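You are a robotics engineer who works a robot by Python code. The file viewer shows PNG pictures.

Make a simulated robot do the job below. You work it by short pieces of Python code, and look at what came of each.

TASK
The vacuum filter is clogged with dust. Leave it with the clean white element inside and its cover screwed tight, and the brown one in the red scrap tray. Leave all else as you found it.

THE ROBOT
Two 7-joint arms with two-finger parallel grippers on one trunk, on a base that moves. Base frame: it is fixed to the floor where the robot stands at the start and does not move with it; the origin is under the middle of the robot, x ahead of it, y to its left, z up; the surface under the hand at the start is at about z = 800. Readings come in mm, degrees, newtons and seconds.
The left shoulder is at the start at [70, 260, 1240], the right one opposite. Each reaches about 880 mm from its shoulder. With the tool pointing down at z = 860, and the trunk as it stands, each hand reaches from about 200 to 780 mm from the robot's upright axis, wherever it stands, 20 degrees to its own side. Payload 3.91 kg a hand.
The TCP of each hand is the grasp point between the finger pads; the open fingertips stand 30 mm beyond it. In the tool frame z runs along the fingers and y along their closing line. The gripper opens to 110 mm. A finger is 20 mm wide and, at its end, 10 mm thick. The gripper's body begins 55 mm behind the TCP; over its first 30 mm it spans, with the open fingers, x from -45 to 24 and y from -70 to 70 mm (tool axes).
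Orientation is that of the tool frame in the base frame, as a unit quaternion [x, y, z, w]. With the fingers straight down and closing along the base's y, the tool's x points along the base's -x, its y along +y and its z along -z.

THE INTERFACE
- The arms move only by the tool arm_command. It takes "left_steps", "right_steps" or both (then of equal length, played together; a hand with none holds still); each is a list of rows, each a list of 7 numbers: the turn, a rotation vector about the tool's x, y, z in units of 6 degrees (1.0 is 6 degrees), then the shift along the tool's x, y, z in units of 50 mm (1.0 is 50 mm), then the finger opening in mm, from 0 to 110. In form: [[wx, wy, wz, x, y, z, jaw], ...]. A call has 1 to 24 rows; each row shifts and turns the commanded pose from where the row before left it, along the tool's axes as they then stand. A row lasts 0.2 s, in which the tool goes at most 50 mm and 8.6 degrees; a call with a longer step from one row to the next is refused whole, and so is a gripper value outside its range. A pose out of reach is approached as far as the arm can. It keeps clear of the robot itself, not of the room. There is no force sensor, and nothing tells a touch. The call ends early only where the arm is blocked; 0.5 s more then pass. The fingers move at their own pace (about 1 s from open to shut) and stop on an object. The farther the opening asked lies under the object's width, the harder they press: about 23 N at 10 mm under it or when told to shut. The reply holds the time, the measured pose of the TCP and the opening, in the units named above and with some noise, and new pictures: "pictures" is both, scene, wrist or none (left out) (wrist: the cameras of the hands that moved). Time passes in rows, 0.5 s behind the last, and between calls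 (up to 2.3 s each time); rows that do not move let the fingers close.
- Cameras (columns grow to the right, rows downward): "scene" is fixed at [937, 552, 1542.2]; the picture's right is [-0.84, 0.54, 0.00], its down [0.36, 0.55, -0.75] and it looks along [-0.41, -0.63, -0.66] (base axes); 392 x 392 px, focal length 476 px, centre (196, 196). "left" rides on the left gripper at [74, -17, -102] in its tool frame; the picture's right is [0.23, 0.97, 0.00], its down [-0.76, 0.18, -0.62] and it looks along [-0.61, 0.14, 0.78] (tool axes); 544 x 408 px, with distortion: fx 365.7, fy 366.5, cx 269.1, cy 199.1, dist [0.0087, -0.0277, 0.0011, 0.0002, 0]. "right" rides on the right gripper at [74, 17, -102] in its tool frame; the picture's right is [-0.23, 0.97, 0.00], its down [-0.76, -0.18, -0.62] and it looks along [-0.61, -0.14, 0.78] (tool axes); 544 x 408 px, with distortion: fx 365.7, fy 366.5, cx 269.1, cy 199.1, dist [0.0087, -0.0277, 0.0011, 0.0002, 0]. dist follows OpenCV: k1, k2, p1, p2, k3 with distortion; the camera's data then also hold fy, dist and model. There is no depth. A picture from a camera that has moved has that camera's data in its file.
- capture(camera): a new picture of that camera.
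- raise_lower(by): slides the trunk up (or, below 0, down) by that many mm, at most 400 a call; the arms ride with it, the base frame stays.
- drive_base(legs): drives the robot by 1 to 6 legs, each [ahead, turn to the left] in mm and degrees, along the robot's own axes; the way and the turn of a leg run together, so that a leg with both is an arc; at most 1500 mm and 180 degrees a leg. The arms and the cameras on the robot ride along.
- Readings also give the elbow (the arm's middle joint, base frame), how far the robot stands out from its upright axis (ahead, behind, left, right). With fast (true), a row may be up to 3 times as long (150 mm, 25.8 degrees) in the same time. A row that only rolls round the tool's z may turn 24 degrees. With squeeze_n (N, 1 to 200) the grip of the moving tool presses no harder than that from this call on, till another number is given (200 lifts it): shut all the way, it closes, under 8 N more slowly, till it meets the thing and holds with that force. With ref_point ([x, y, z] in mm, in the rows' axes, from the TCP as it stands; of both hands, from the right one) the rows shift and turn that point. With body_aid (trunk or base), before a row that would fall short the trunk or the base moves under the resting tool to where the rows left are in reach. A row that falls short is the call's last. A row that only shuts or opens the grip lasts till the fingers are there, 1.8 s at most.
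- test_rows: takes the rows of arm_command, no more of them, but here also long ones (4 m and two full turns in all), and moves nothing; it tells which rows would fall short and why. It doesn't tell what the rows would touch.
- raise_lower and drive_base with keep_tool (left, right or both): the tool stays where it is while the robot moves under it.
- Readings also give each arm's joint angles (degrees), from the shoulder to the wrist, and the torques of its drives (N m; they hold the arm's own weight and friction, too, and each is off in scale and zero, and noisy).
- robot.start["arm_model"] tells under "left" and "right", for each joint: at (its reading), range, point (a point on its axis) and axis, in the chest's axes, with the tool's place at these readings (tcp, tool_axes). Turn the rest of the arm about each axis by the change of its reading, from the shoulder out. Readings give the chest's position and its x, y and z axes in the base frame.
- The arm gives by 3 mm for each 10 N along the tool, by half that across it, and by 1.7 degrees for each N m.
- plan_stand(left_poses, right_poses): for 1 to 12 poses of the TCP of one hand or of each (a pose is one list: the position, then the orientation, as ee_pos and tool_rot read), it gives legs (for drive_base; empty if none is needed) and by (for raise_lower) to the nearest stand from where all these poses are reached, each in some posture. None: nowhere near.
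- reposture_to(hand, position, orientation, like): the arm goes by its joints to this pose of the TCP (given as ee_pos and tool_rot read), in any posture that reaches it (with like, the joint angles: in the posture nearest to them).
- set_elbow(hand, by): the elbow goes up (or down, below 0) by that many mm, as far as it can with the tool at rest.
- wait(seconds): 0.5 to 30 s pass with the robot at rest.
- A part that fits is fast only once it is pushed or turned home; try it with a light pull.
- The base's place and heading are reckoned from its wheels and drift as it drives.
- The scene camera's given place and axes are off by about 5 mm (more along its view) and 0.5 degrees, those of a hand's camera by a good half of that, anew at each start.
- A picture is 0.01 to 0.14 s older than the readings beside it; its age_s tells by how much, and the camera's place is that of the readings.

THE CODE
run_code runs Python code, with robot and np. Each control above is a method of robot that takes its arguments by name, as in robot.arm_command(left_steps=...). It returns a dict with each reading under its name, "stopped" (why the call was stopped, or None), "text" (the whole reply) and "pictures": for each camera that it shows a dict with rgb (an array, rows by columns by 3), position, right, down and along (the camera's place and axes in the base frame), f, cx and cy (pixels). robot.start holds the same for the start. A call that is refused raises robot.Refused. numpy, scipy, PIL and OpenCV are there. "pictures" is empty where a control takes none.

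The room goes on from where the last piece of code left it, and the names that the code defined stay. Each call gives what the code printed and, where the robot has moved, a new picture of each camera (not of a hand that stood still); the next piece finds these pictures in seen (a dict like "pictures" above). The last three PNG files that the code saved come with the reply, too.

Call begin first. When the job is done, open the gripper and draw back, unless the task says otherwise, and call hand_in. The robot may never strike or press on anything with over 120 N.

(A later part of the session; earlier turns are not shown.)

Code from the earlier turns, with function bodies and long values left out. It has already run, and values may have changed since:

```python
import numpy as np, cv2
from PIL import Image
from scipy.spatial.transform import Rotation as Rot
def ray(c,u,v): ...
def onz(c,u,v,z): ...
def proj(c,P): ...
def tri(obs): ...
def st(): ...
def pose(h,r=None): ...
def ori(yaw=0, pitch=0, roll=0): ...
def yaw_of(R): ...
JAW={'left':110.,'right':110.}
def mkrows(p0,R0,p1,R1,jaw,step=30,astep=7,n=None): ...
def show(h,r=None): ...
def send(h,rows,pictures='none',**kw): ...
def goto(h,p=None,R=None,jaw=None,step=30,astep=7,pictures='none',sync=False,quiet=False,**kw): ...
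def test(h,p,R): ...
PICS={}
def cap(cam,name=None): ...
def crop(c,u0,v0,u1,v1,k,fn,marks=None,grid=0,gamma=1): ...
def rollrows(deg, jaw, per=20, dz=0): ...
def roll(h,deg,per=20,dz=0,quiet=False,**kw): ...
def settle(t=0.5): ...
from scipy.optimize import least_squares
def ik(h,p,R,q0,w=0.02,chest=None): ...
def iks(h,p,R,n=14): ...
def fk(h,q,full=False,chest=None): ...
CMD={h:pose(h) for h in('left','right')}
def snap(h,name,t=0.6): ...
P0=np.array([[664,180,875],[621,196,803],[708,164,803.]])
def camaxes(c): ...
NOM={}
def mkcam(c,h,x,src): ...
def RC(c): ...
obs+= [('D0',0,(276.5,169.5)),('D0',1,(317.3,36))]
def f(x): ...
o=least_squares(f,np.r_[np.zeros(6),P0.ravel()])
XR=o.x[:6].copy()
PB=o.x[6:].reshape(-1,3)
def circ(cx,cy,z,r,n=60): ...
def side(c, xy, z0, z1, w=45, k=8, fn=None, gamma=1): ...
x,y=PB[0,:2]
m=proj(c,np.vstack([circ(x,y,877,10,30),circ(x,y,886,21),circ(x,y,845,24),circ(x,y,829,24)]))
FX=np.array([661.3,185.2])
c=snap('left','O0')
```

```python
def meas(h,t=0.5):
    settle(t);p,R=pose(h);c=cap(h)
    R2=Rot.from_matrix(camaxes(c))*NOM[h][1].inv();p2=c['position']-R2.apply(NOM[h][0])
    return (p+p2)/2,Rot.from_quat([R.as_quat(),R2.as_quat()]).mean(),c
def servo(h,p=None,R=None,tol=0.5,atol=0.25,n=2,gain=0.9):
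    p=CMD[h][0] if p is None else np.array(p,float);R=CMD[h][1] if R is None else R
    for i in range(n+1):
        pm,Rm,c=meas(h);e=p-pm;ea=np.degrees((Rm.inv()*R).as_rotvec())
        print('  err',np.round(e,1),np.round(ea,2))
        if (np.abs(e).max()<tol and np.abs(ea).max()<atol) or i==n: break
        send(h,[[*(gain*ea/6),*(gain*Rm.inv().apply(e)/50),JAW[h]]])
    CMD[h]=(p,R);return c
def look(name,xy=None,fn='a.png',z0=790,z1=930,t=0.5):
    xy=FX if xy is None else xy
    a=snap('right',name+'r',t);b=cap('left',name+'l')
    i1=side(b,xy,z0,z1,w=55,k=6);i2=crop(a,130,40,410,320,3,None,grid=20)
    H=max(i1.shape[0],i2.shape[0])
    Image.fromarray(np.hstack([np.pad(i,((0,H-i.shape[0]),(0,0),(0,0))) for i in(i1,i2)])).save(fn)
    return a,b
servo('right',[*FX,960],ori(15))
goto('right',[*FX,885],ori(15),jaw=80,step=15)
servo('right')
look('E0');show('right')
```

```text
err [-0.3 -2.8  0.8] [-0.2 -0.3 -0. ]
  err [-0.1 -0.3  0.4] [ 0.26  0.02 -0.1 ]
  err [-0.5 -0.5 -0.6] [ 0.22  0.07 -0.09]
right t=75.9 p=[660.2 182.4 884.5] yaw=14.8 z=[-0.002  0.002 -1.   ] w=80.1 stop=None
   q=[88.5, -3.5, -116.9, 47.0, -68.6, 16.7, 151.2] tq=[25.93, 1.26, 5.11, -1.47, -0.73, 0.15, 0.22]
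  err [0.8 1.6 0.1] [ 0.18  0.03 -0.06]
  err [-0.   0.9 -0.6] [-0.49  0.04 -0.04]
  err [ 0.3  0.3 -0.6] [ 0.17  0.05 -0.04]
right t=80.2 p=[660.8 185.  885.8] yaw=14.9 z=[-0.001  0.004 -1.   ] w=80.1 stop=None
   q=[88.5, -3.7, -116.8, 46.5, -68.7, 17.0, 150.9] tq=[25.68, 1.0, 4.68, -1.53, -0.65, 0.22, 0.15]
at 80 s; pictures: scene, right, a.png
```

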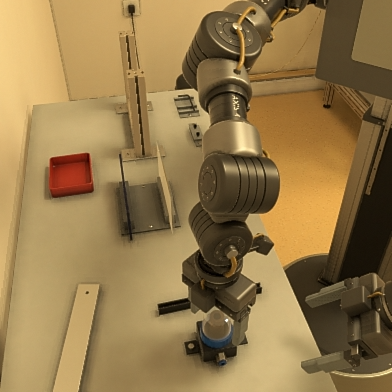

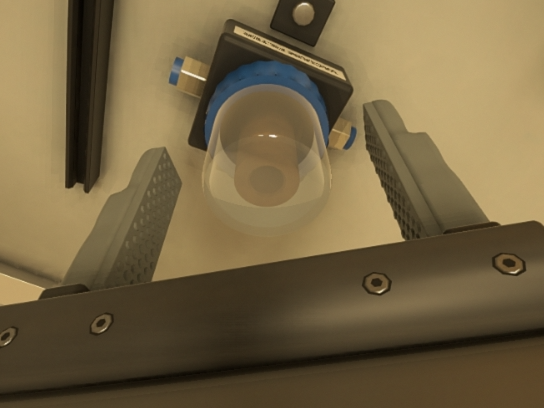

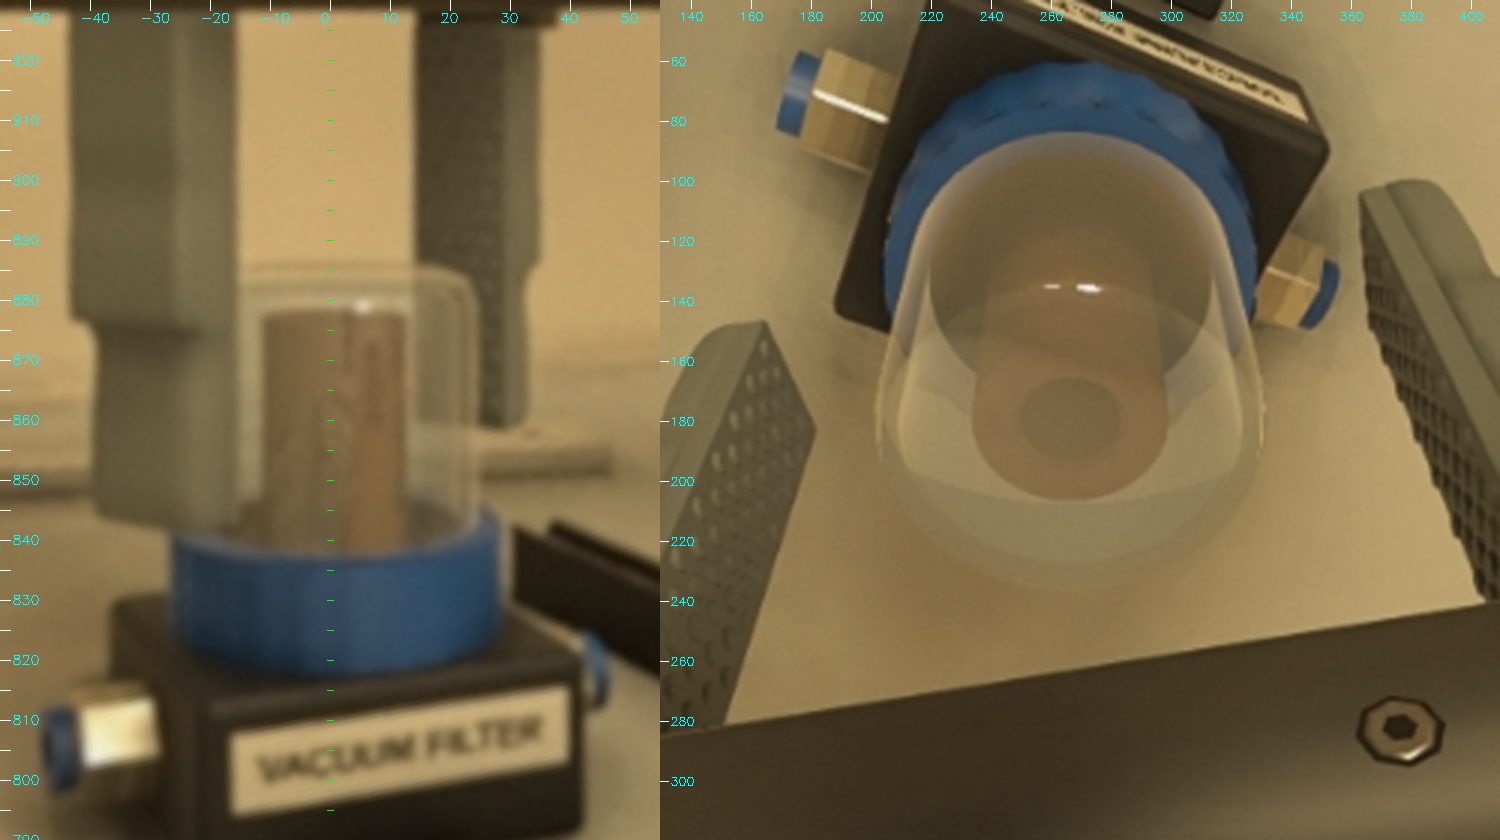

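```python
LFIX={k:np.mean([PICS[n][k] for n in('O0','E0l')],0) for k in('position','right','down','along')}
LFIX['position']=LFIX['position']+np.array([0,0,0.8])
def LC(c): d=dict(c);d.update(LFIX);return d
def look(name,xy=None,fn='a.png',z0=790,z1=930,t=0.5,box=(130,40,410,320)):
    xy=FX if xy is None else xy
    a=snap('right',name+'r',t);b=cap('left',name+'l')
    i1=side(LC(b),xy,z0,z1,w=55,k=6);i2=crop(a,*box,3,None,grid=20)
    H=max(i1.shape[0],i2.shape[0])
    Image.fromarray(np.hstack([np.pad(i,((0,H-i.shape[0]),(0,0),(0,0))) for i in(i1,i2)])).save(fn)
    return a,b
def grip(h,w,**kw):
    JAW[h]=float(w);r=send(h,[[0,0,0,0,0,0,float(w)]],**kw);show(h);return r
goto('right',[*FX,865.5],jaw=68,step=7)
servo('right',atol=0.5,tol=0.7)
look('E1',fn='a.png');show('right')
grip('right',0)
look('E2',fn='b.png');show('right')
```

```text
right t=81.6 p=[660.5 185.6 864.1] yaw=14.9 z=[-0.001  0.004 -1.   ] w=68.0 stop=None
   q=[86.1, -5.0, -118.0, 43.1, -67.3, 17.1, 149.7] tq=[26.0, 1.18, 4.53, -1.51, -0.66, 0.2, 0.18]
  err [ 0.5 -0.7  1.8] [ 0.19 -0.02 -0.02]
  err [-0.5 -0.9 -1.3] [ 0.22  0.02 -0.07]
  err [ 0.5  0.3 -1.6] [-0.17  0.36  0.53]
right t=84.8 p=[660.6 184.6 866.7] yaw=15.5 z=[ 0.008 -0.001 -1.   ] w=68.0 stop=None
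   q=[86.5, -4.6, -117.7, 44.3, -67.6, 16.2, 149.8] tq=[25.36, 0.62, 4.54, -1.62, -0.62, 0.23, 0.14]
right t=85.9 p=[660.7 184.9 866.6] yaw=15.5 z=[ 0.008 -0.001 -1.   ] w=53.5 stop=None
   q=[86.5, -4.5, -117.6, 44.4, -67.6, 16.1, 149.8] tq=[24.17, 1.38, 4.18, -1.3, -1.17, 0.48, 0.19]
right t=86.4 p=[660.7 184.9 866.6] yaw=15.5 z=[ 0.008 -0.001 -1.   ] w=53.5 stop=None
   q=[86.5, -4.5, -117.6, 44.5, -67.6, 16.1, 149.8] tq=[24.36, 1.03, 4.08, -1.32, -1.24, 0.39, 0.16]
at 86 s; pictures: scene, right, a.png, b.png
```

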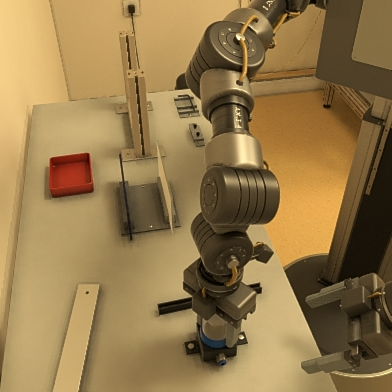

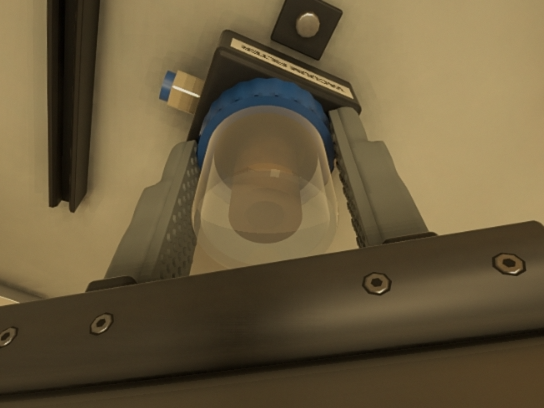

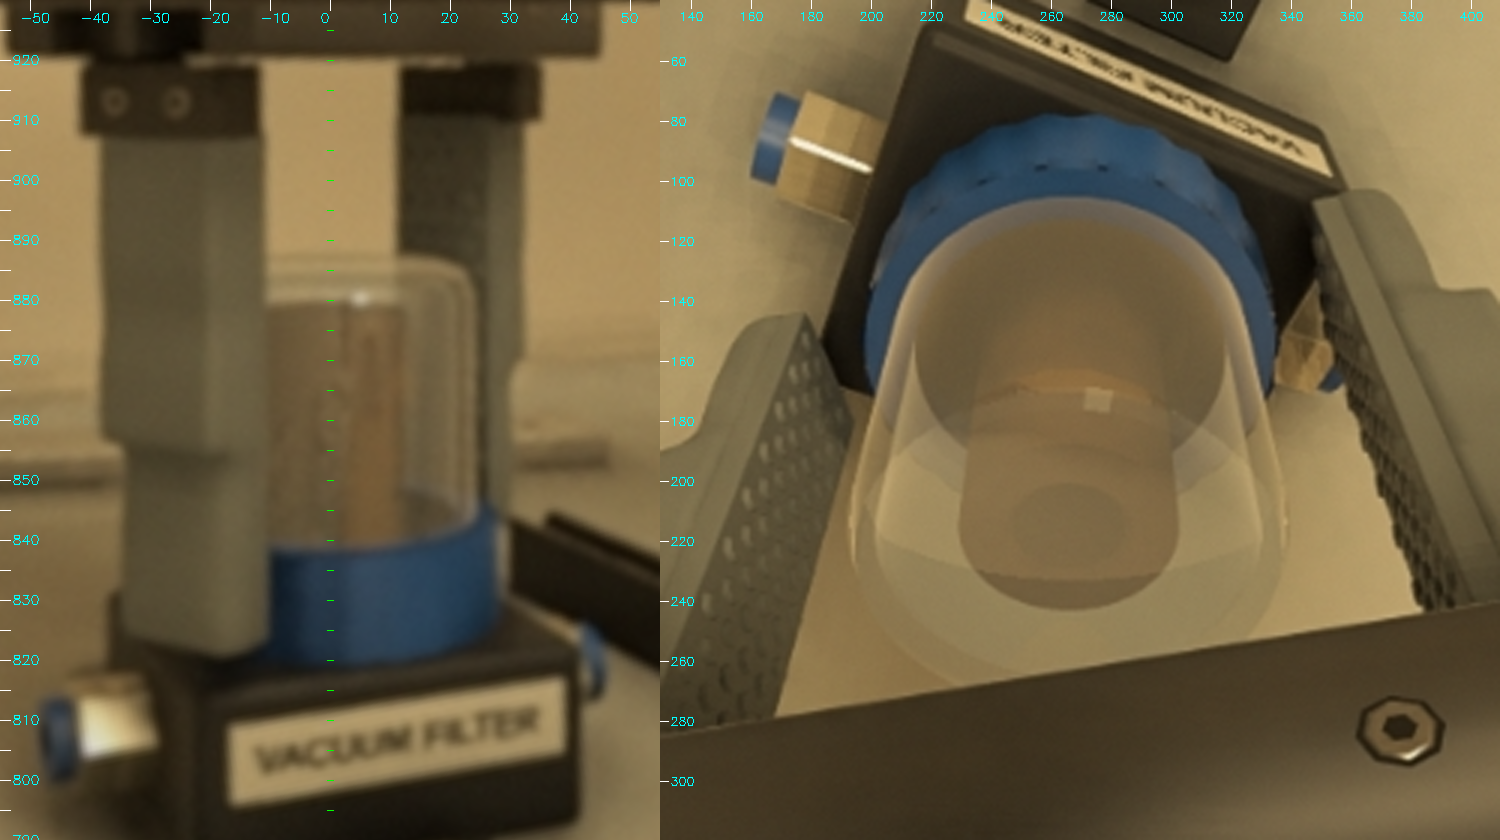

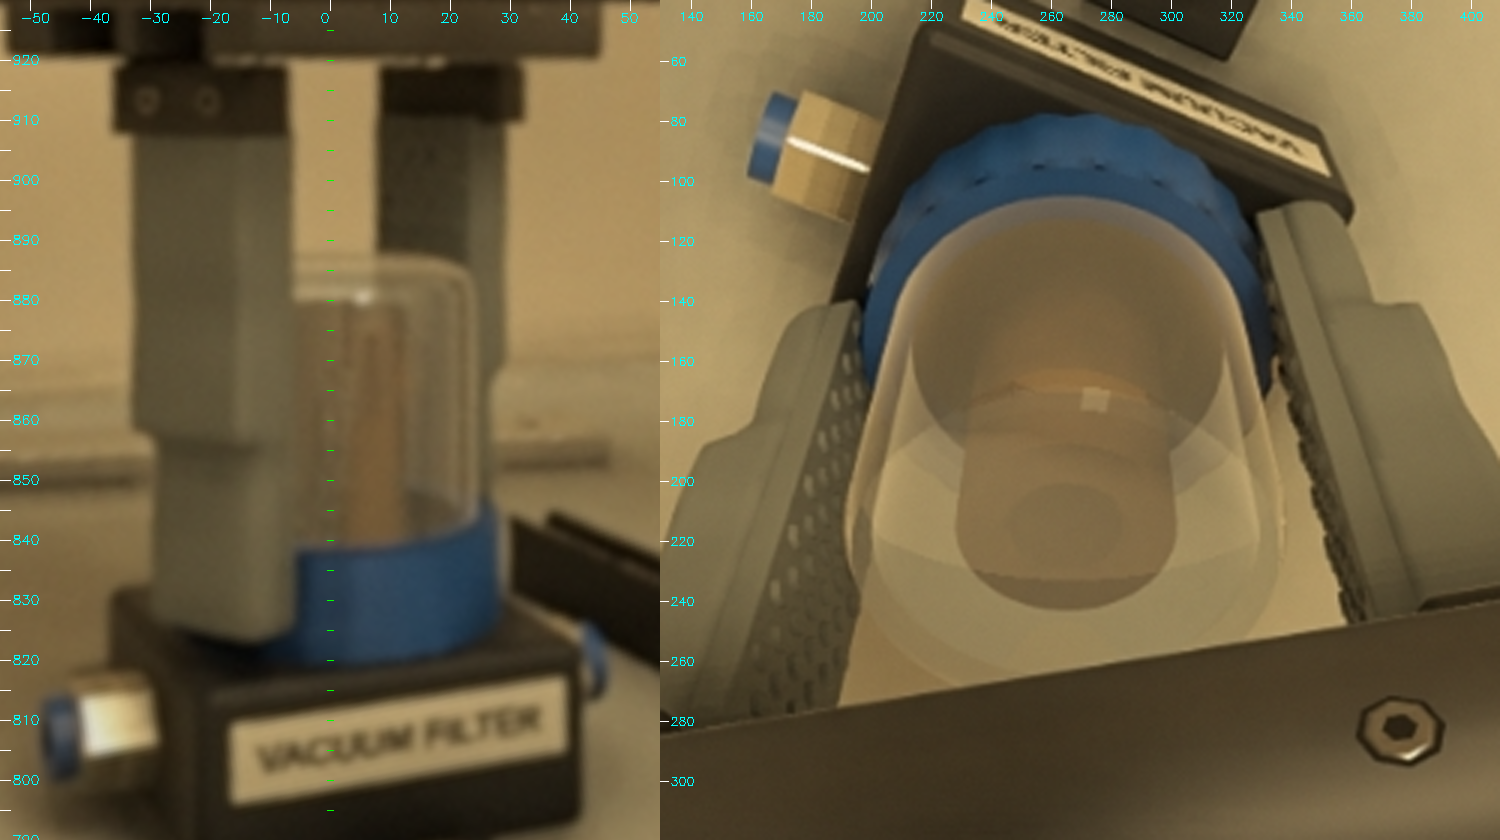

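```python
ims=[]
for i in range(4):
    roll('right',8,per=4,dz=0.05)
    c=cap('right');ims.append(crop(c,180,60,360,180,4,None))
Image.fromarray(np.vstack([np.hstack(ims[:2]),np.hstack(ims[2:])])).save('b.png')
look('E3');
```

```text
right t=87.2 p=[660.8 184.8 866.6] yaw=22.8 z=[ 0.004 -0.001 -1.   ] w=53.5 stop=None
   q=[86.9, -4.7, -119.1, 44.9, -66.6, 17.4, 143.4] tq=[24.72, 1.4, 3.46, -0.96, -1.35, 0.51, -0.07]
right t=87.9 p=[660.8 184.7 866.6] yaw=30.9 z=[ 0.006 -0.    -1.   ] w=53.5 stop=None
   q=[87.5, -4.7, -120.8, 45.9, -65.2, 18.5, 136.7] tq=[24.52, 1.97, 3.06, -1.5, -1.41, 0.3, 0.01]
right t=88.6 p=[661.  184.6 866.7] yaw=39.0 z=[ 0.003 -0.001 -1.   ] w=53.5 stop=None
   q=[88.0, -4.9, -122.7, 46.5, -63.9, 20.0, 129.7] tq=[24.63, 1.64, 3.68, -1.43, -1.18, 0.29, 0.01]
right t=89.4 p=[661.  184.5 866.7] yaw=47.3 z=[ 0.003 -0.003 -1.   ] w=53.5 stop=None
   q=[88.6, -5.1, -124.5, 47.1, -62.4, 21.3, 122.8] tq=[25.78, 1.16, 4.18, -2.26, -0.36, 0.16, 0.11]
at 90 s; pictures: scene, right, b.png, a.png
```

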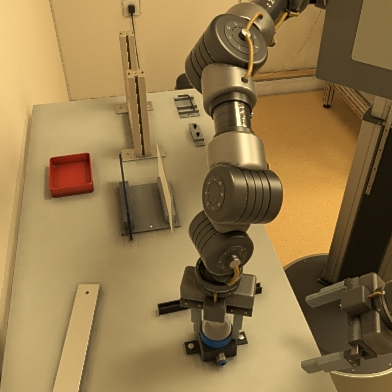

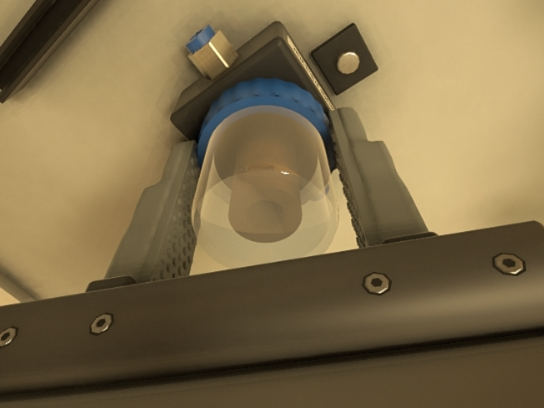

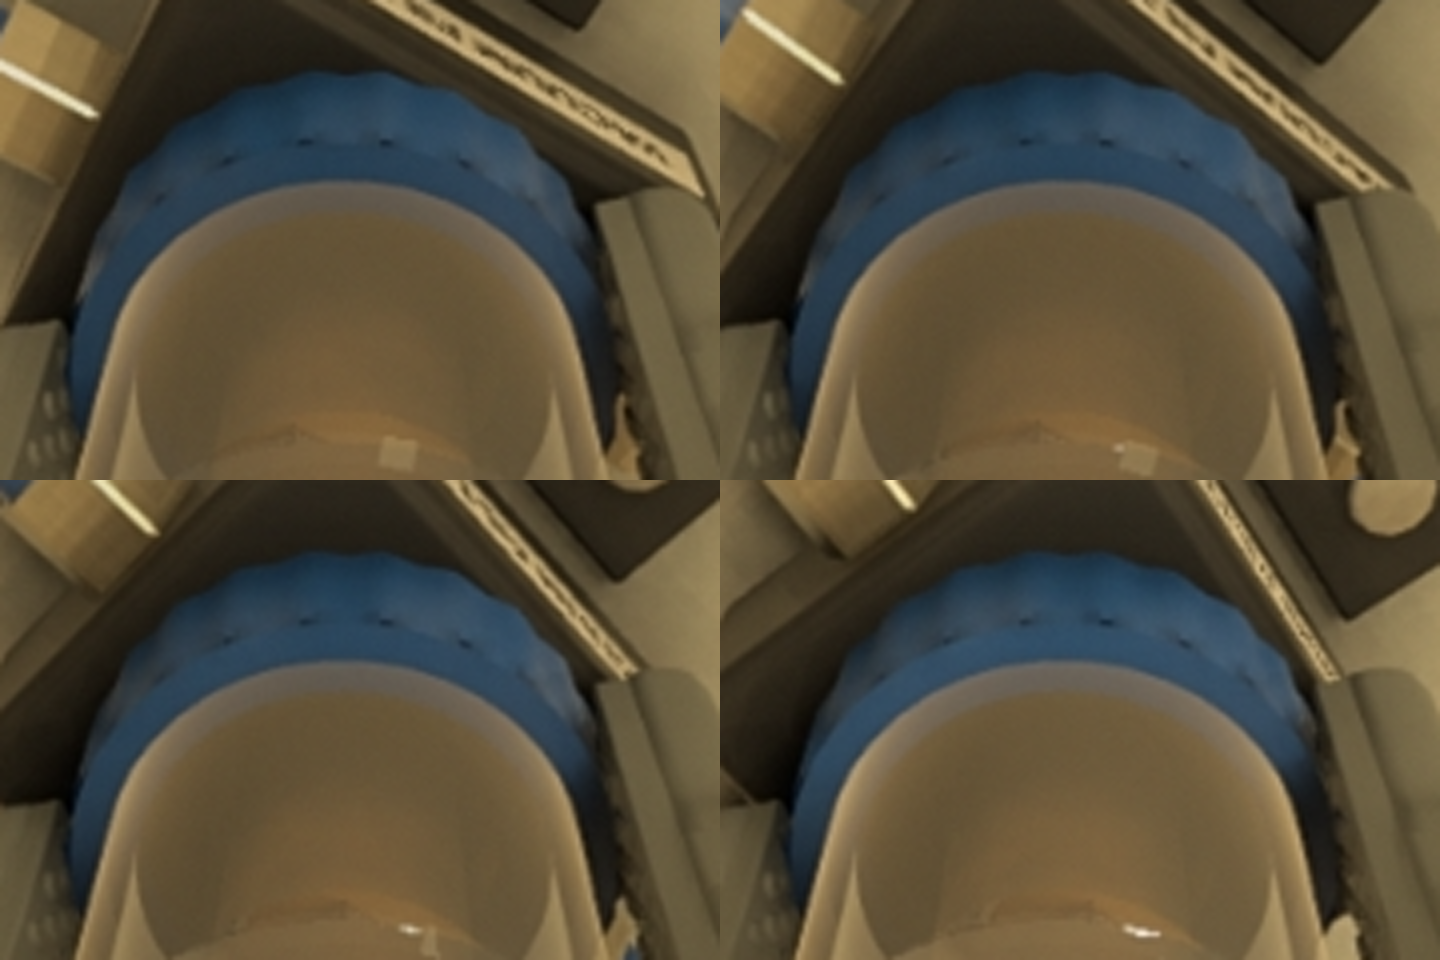

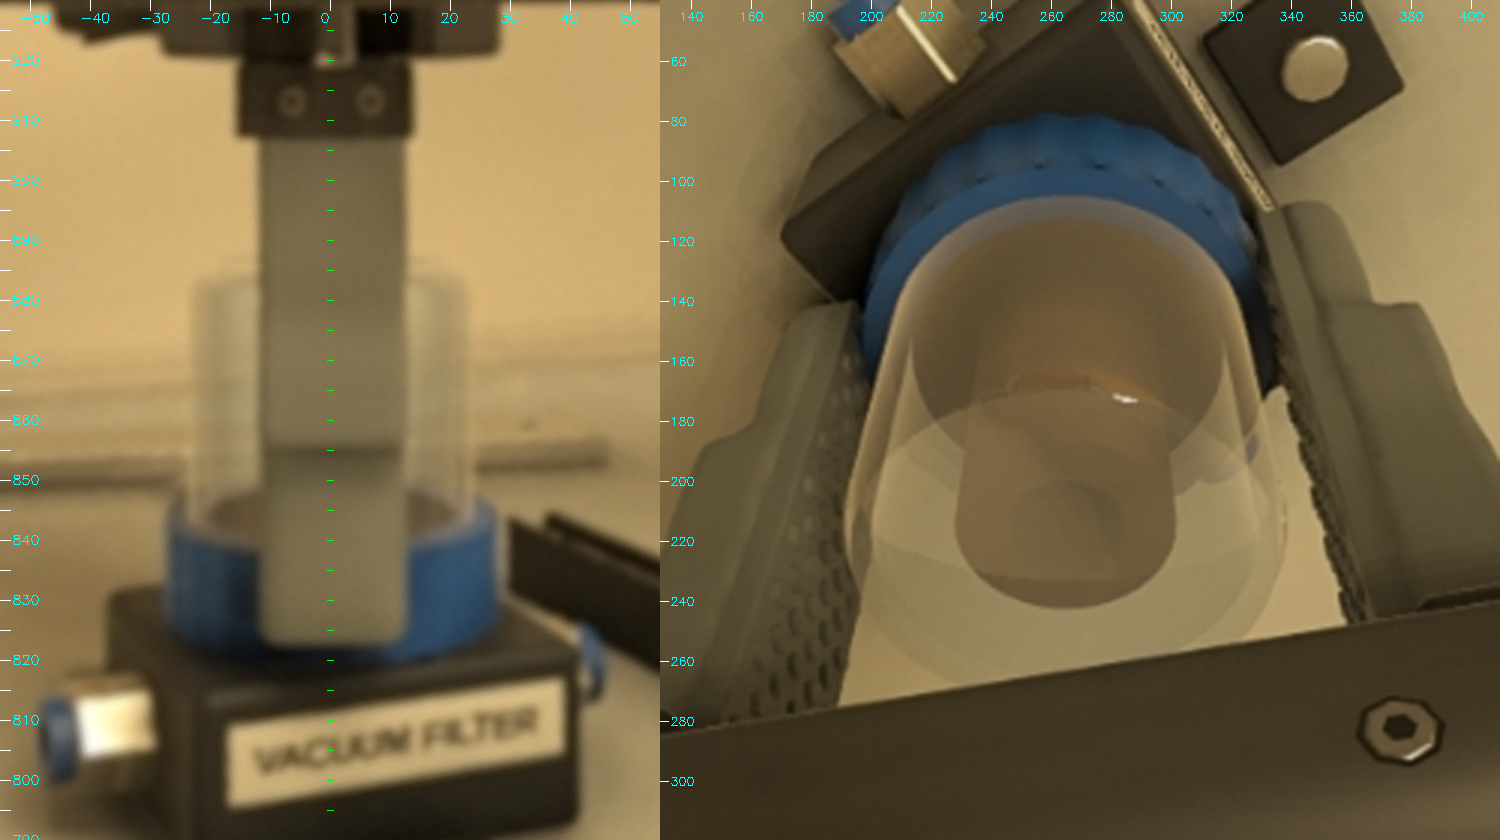

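```python
ims=[]
for i in range(7):
    r=roll('right',40,per=10,dz=0.35)
    if r['stopped']: break
    c=cap('left');ims.append(side(LC(c),FX,810,900,w=35,k=6))
ims.append(ims[0]*0)
Image.fromarray(np.vstack([np.hstack(ims[:4]),np.hstack(ims[4:8])])).save('b.png')
look('E4');
```

```text
right t=91.0 p=[661.5 184.4 866.2] yaw=87.4 z=[ 0.003 -0.006 -1.   ] w=53.5 stop=None
   q=[89.2, -5.8, -127.7, 47.3, -60.3, 23.7, 84.5] tq=[25.78, 0.52, 4.6, -2.1, -0.23, 0.41, 0.11]
right t=92.2 p=[661.9 184.5 866.4] yaw=127.2 z=[ 0.003 -0.004 -1.   ] w=53.5 stop=None
   q=[88.7, -5.6, -127.4, 47.4, -60.1, 22.8, 44.6] tq=[25.3, 0.49, 4.81, -1.17, -0.94, 0.87, 0.12]
right t=93.5 p=[662.9 184.3 865.4] yaw=167.6 z=[ 0.006 -0.003 -1.   ] w=53.5 stop=None
   q=[89.1, -5.8, -128.2, 47.7, -59.3, 23.3, 5.1] tq=[24.68, -0.26, 4.34, -2.03, -1.11, 0.85, 0.11]
right t=94.9 p=[662.9 184.7 865.6] yaw=-152.5 z=[ 0.001  0.002 -1.   ] w=53.5 stop=None
   q=[88.9, -5.7, -128.8, 47.9, -58.3, 23.6, -34.4] tq=[24.75, 1.75, 4.07, -1.45, -1.54, 0.71, 0.1]
right t=96.3 p=[662.8 183.4 867.7] yaw=-112.3 z=[ 0.003  0.002 -1.   ] w=53.5 stop=None
   q=[90.6, -5.6, -130.1, 49.7, -57.5, 25.1, -72.8] tq=[25.54, 2.55, 3.08, -2.02, -1.87, 0.48, 0.08]
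right t=97.6 p=[661.3 184.4 866.6] yaw=-72.4 z=[ 0.001  0.002 -1.   ] w=53.5 stop=None
   q=[89.1, -5.6, -127.8, 47.9, -59.5, 23.5, -115.1] tq=[25.4, 1.55, 4.31, -2.03, -1.12, 0.41, 0.23]
right t=98.9 p=[660.9 184.1 866.9] yaw=-32.8 z=[ 0.002  0.001 -1.   ] w=53.5 stop=None
   q=[90.9, -6.7, -135.3, 50.8, -52.3, 27.4, -148.4] tq=[25.68, 1.33, 3.6, -2.45, -1.17, 0.49, 0.2]
at 99 s; pictures: scene, right, b.png, a.png
```

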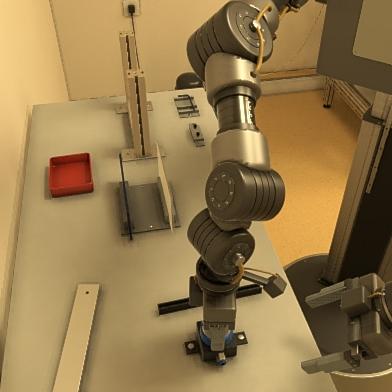

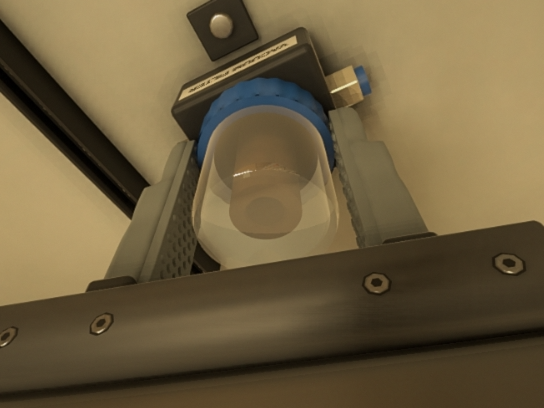

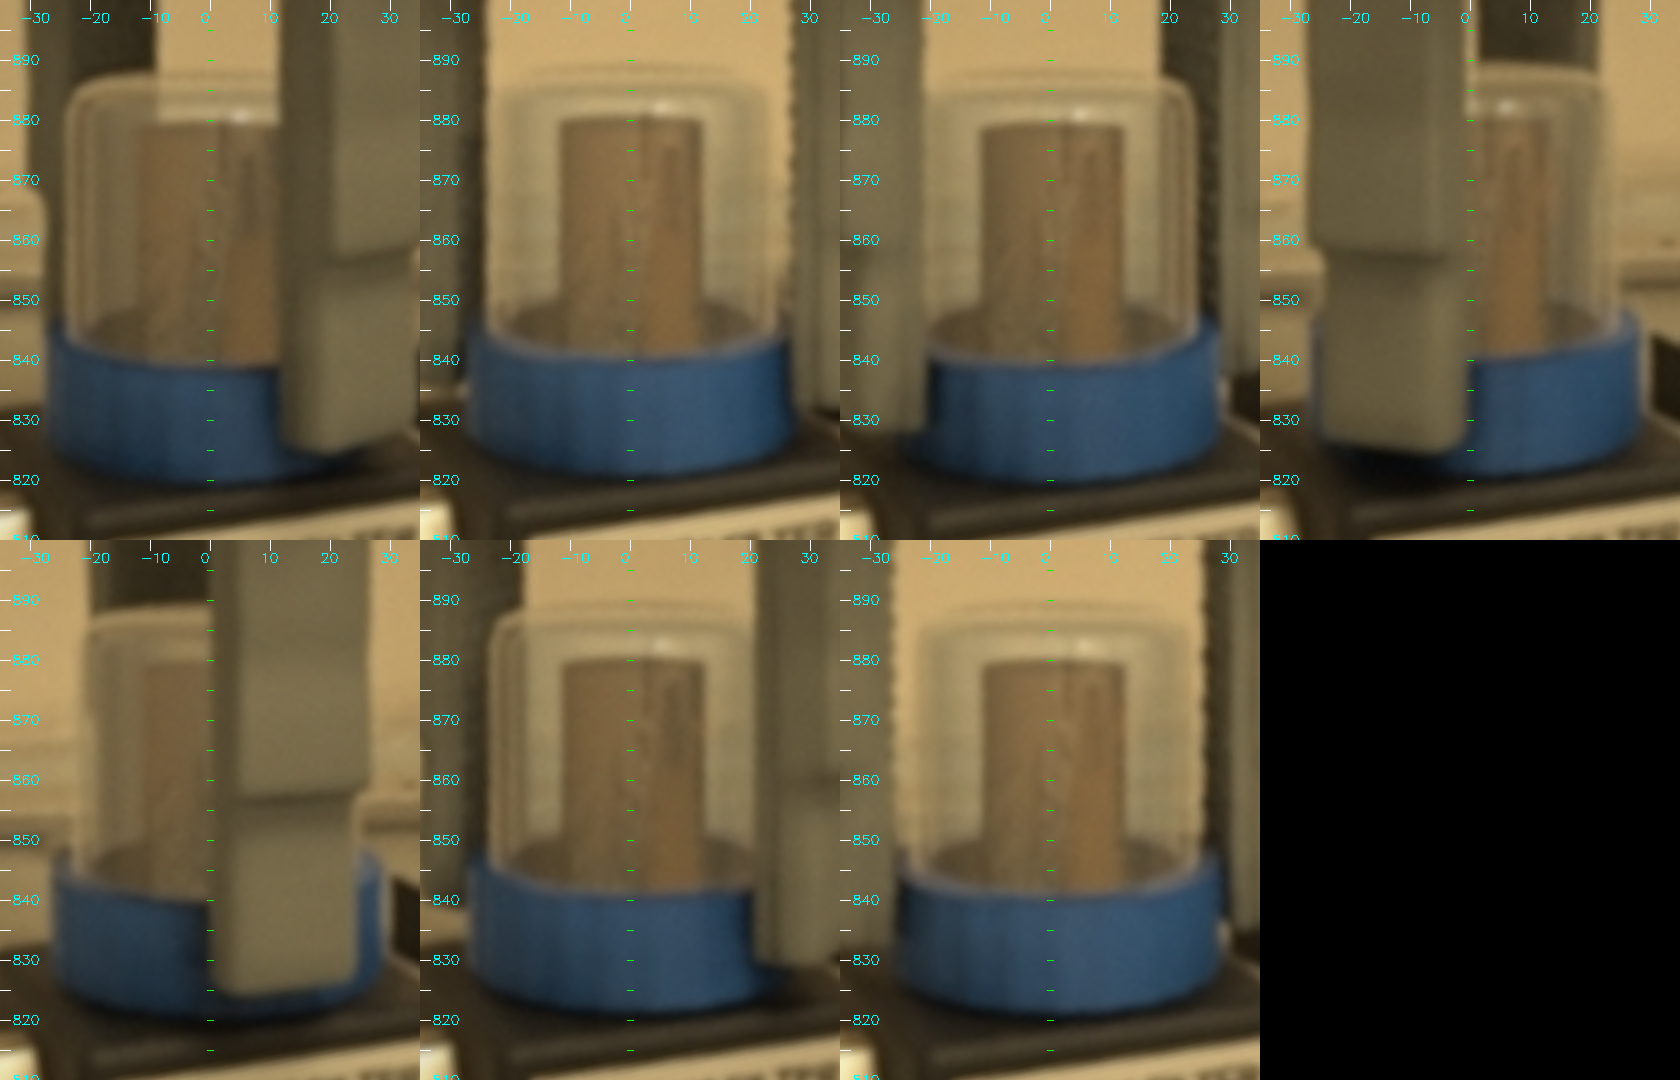

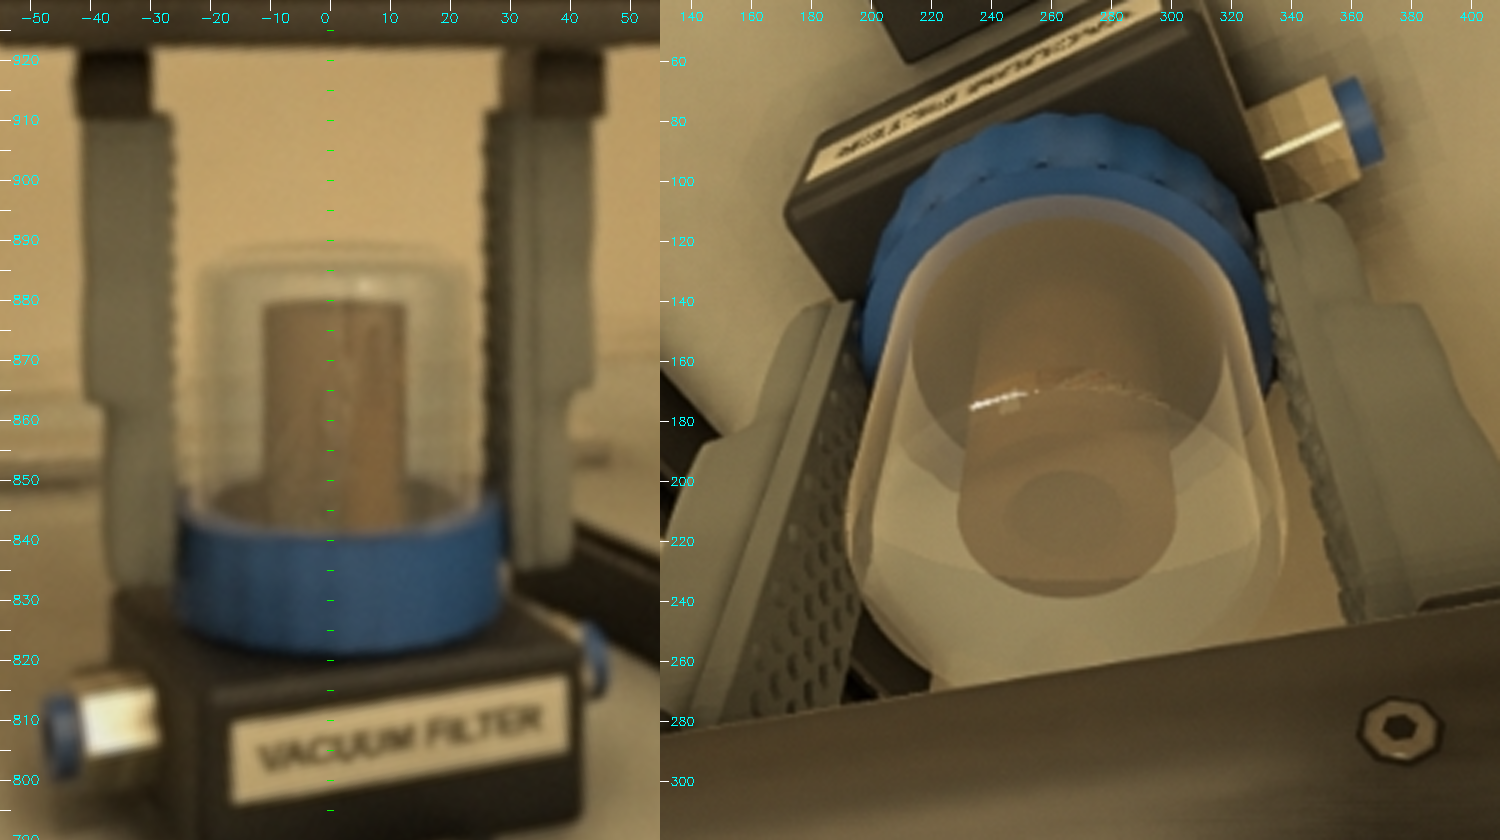

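```python
print(CMD['right'][0])
def lift(h,dz,step=3,quiet=False):
    p,R=CMD[h];return goto(h,p+np.array([0,0,dz]),step=step,quiet=quiet)
lift('right',3,step=1)
look('E5');show('right')
```

```text
[661.3  185.2  868.15]
right t=100.1 p=[661.  184.1 866.9] yaw=-32.6 z=[ 0.002 -0.001 -1.   ] w=53.5 stop=None
   q=[90.9, -6.7, -135.4, 50.7, -52.2, 27.6, -148.6] tq=[30.79, 2.93, 4.2, -4.35, -1.04, -0.01, 0.21]
right t=100.6 p=[661.  184.1 866.9] yaw=-32.6 z=[ 0.002 -0.001 -1.   ] w=53.5 stop=None
   q=[91.0, -6.6, -135.4, 50.8, -52.2, 27.5, -148.6] tq=[30.57, 2.87, 4.14, -4.99, -0.94, -0.15, 0.18]
at 101 s; pictures: scene, a.png
```

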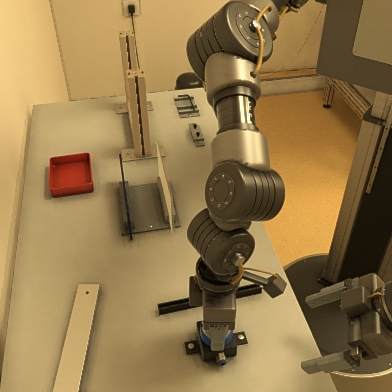

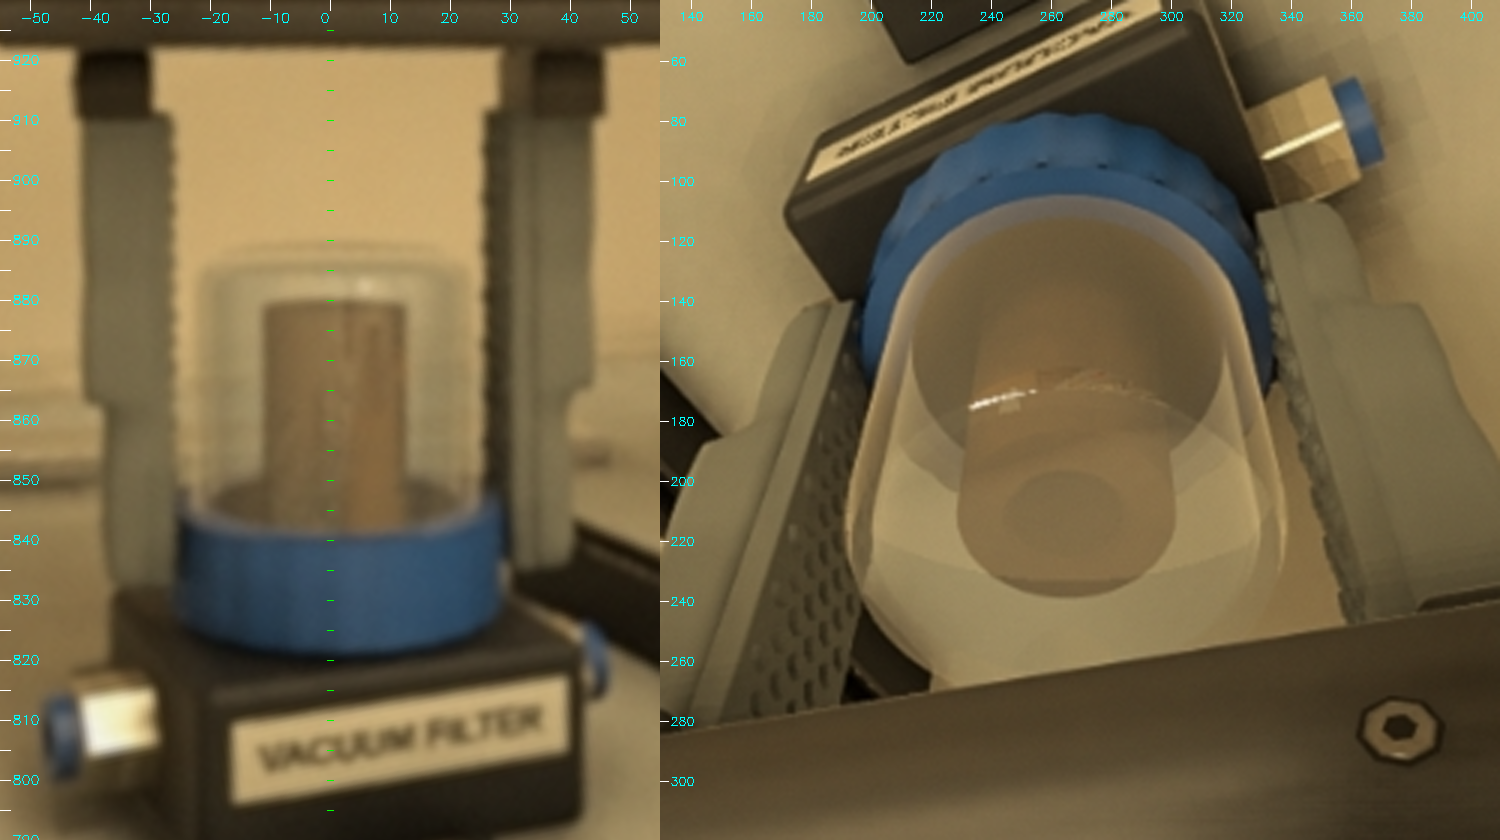

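```python
lift('right',-3,step=1)
grip('right',72)
roll('right',-310,per=20)
print(CMD['right'][0],yaw_of(CMD['right'][1]))
servo('right',[*FX,867.8],ori(17),atol=0.5,tol=0.8)
grip('right',0)
look('E6');show('right')
```

```text
right t=101.4 p=[660.9 184.1 866.9] yaw=-32.6 z=[ 0.002  0.001 -1.   ] w=53.5 stop=None
   q=[90.9, -6.6, -135.4, 50.9, -52.1, 27.5, -148.5] tq=[28.28, 2.24, 4.12, -3.48, -1.34, 0.14, 0.2]
right t=102.2 p=[660.4 184.8 870.1] yaw=-32.6 z=[ 0.002  0.001 -1.   ] w=72.5 stop=None
   q=[91.1, -6.5, -135.4, 51.0, -52.2, 27.5, -148.5] tq=[26.01, 0.69, 3.63, -3.1, -0.74, 0.27, 0.12]
right t=105.8 p=[662.1 185.  867.4] yaw=16.9 z=[ 0.003 -0.004 -1.   ] w=72.5 stop=None
   q=[81.3, -6.0, -105.9, 33.8, -74.5, 7.1, 137.3] tq=[25.72, 0.43, 4.29, -0.81, -0.71, 0.2, 0.17]
[661.3  185.2  868.15] 16.999999999999982
  err [-0.3 -0.2 -0.7] [-0.26  0.13  0.14]
right t=107.4 p=[661.9 185.4 867.5] yaw=17.2 z=[ 0.003 -0.004 -1.   ] w=53.6 stop=None
   q=[81.3, -5.8, -105.7, 34.2, -74.4, 6.9, 137.2] tq=[24.57, 1.04, 3.49, -0.32, -1.31, 0.18, 0.21]
right t=107.9 p=[661.9 185.4 867.5] yaw=17.2 z=[ 0.003 -0.004 -1.   ] w=53.6 stop=None
   q=[81.3, -5.8, -105.7, 34.2, -74.4, 6.9, 137.2] tq=[24.57, 1.16, 3.51, -0.49, -1.36, 0.2, 0.16]
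at 108 s; pictures: scene, right, a.png
```

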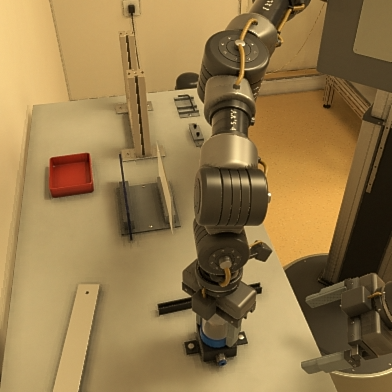

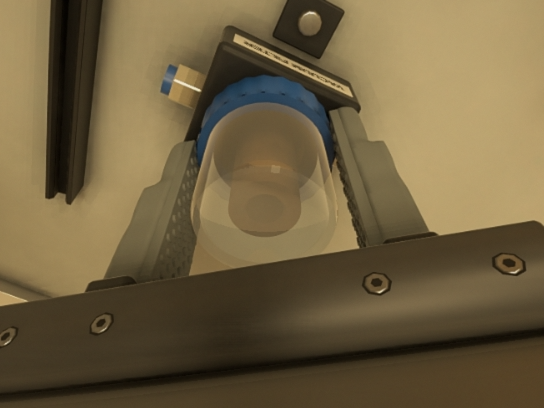

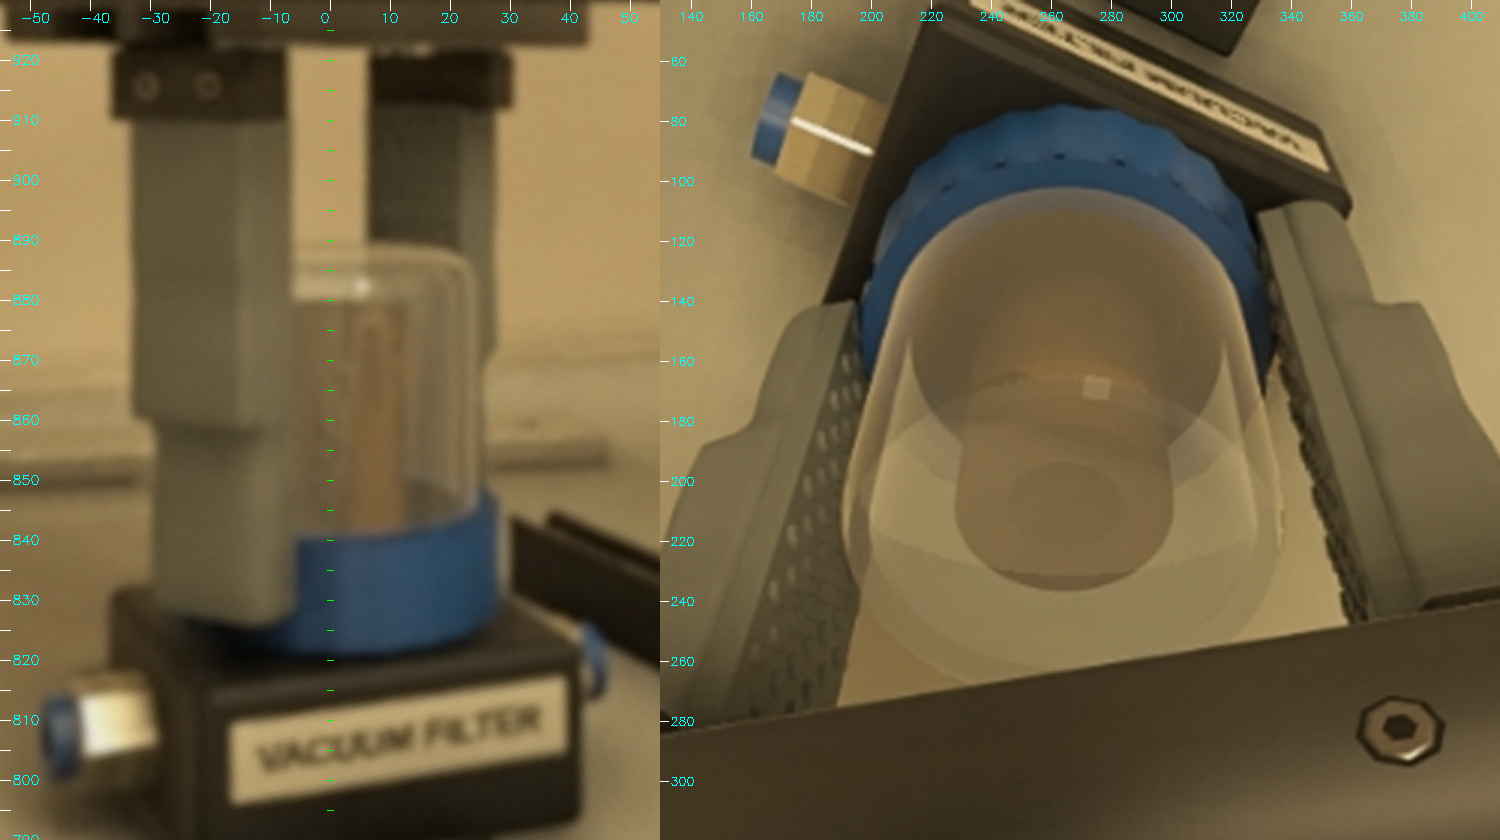

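```python
lift('right',2,step=1)
ims=[]
for i in range(8):
    r=roll('right',30,per=10,dz=0.25)
    if r['stopped']: break
    c=cap('left');ims.append(side(LC(c),FX,810,900,w=35,k=6))
Image.fromarray(np.vstack([np.hstack(ims[:4]),np.hstack(ims[4:8])])).save('b.png')
look('E7');print(CMD['right'][0])
```

```text
right t=108.7 p=[661.9 185.3 867.5] yaw=17.2 z=[ 0.003 -0.004 -1.   ] w=53.6 stop=None
   q=[81.4, -5.3, -105.2, 35.4, -74.5, 6.3, 137.8] tq=[27.15, 1.41, 4.4, -0.72, -1.85, 0.31, 0.13]
right t=109.8 p=[661.8 185.3 867.7] yaw=46.9 z=[ 0.006  0.001 -1.   ] w=53.6 stop=None
   q=[83.5, -5.1, -113.8, 40.0, -69.5, 12.9, 114.2] tq=[26.97, 1.65, 4.41, -0.94, -2.0, 0.45, 0.12]
right t=110.7 p=[661.9 185.2 867.8] yaw=77.2 z=[ 0.003  0.002 -1.   ] w=53.6 stop=None
   q=[85.6, -5.1, -120.5, 43.6, -64.9, 17.8, 89.0] tq=[26.76, 1.93, 3.57, -1.28, -1.96, 0.53, 0.08]
right t=111.7 p=[660.8 185.1 869.1] yaw=107.0 z=[ 0.002 -0.001 -1.   ] w=53.6 stop=None
   q=[87.7, -5.8, -127.5, 46.5, -59.5, 22.7, 64.6] tq=[26.81, 2.36, 4.29, -1.95, -1.86, 0.52, 0.12]
right t=112.7 p=[660.9 185.1 869.3] yaw=137.1 z=[ 0.001  0.002 -1.   ] w=53.6 stop=None
   q=[87.5, -6.1, -128.1, 45.8, -59.1, 23.3, 34.4] tq=[28.3, 1.04, 4.13, -2.7, -1.24, 0.36, 0.09]
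right t=113.8 p=[660.9 185.1 869.5] yaw=167.3 z=[ 0.002 -0.    -1.   ] w=53.6 stop=None
   q=[88.7, -5.3, -127.6, 48.2, -59.2, 22.7, 5.2] tq=[28.26, 2.21, 3.63, -3.09, -1.91, 0.41, 0.1]
right t=114.8 p=[662.9 185.8 869.3] yaw=-162.8 z=[ 0.  0. -1.] w=53.6 stop=None
   q=[89.0, -5.9, -129.4, 47.9, -58.0, 24.2, -23.9] tq=[30.28, 2.53, 4.62, -3.38, -1.05, 0.1, 0.19]
right t=115.8 p=[662.8 185.9 869.5] yaw=-132.9 z=[ 0.  0. -1.] w=53.6 stop=None
   q=[88.6, -6.0, -129.2, 47.5, -58.2, 24.0, -54.0] tq=[31.06, 1.74, 4.12, -3.9, -1.13, 0.1, 0.15]
right t=116.7 p=[662.8 185.8 869.7] yaw=-102.8 z=[ 0.     0.003 -1.   ] w=53.6 stop=None
   q=[88.5, -5.7, -128.6, 47.7, -58.5, 23.4, -84.5] tq=[30.56, 3.29, 4.04, -3.57, -1.58, 0.26, 0.11]
[661.3 185.2 871.8]
at 117 s; pictures: scene, right, b.png, a.png
```

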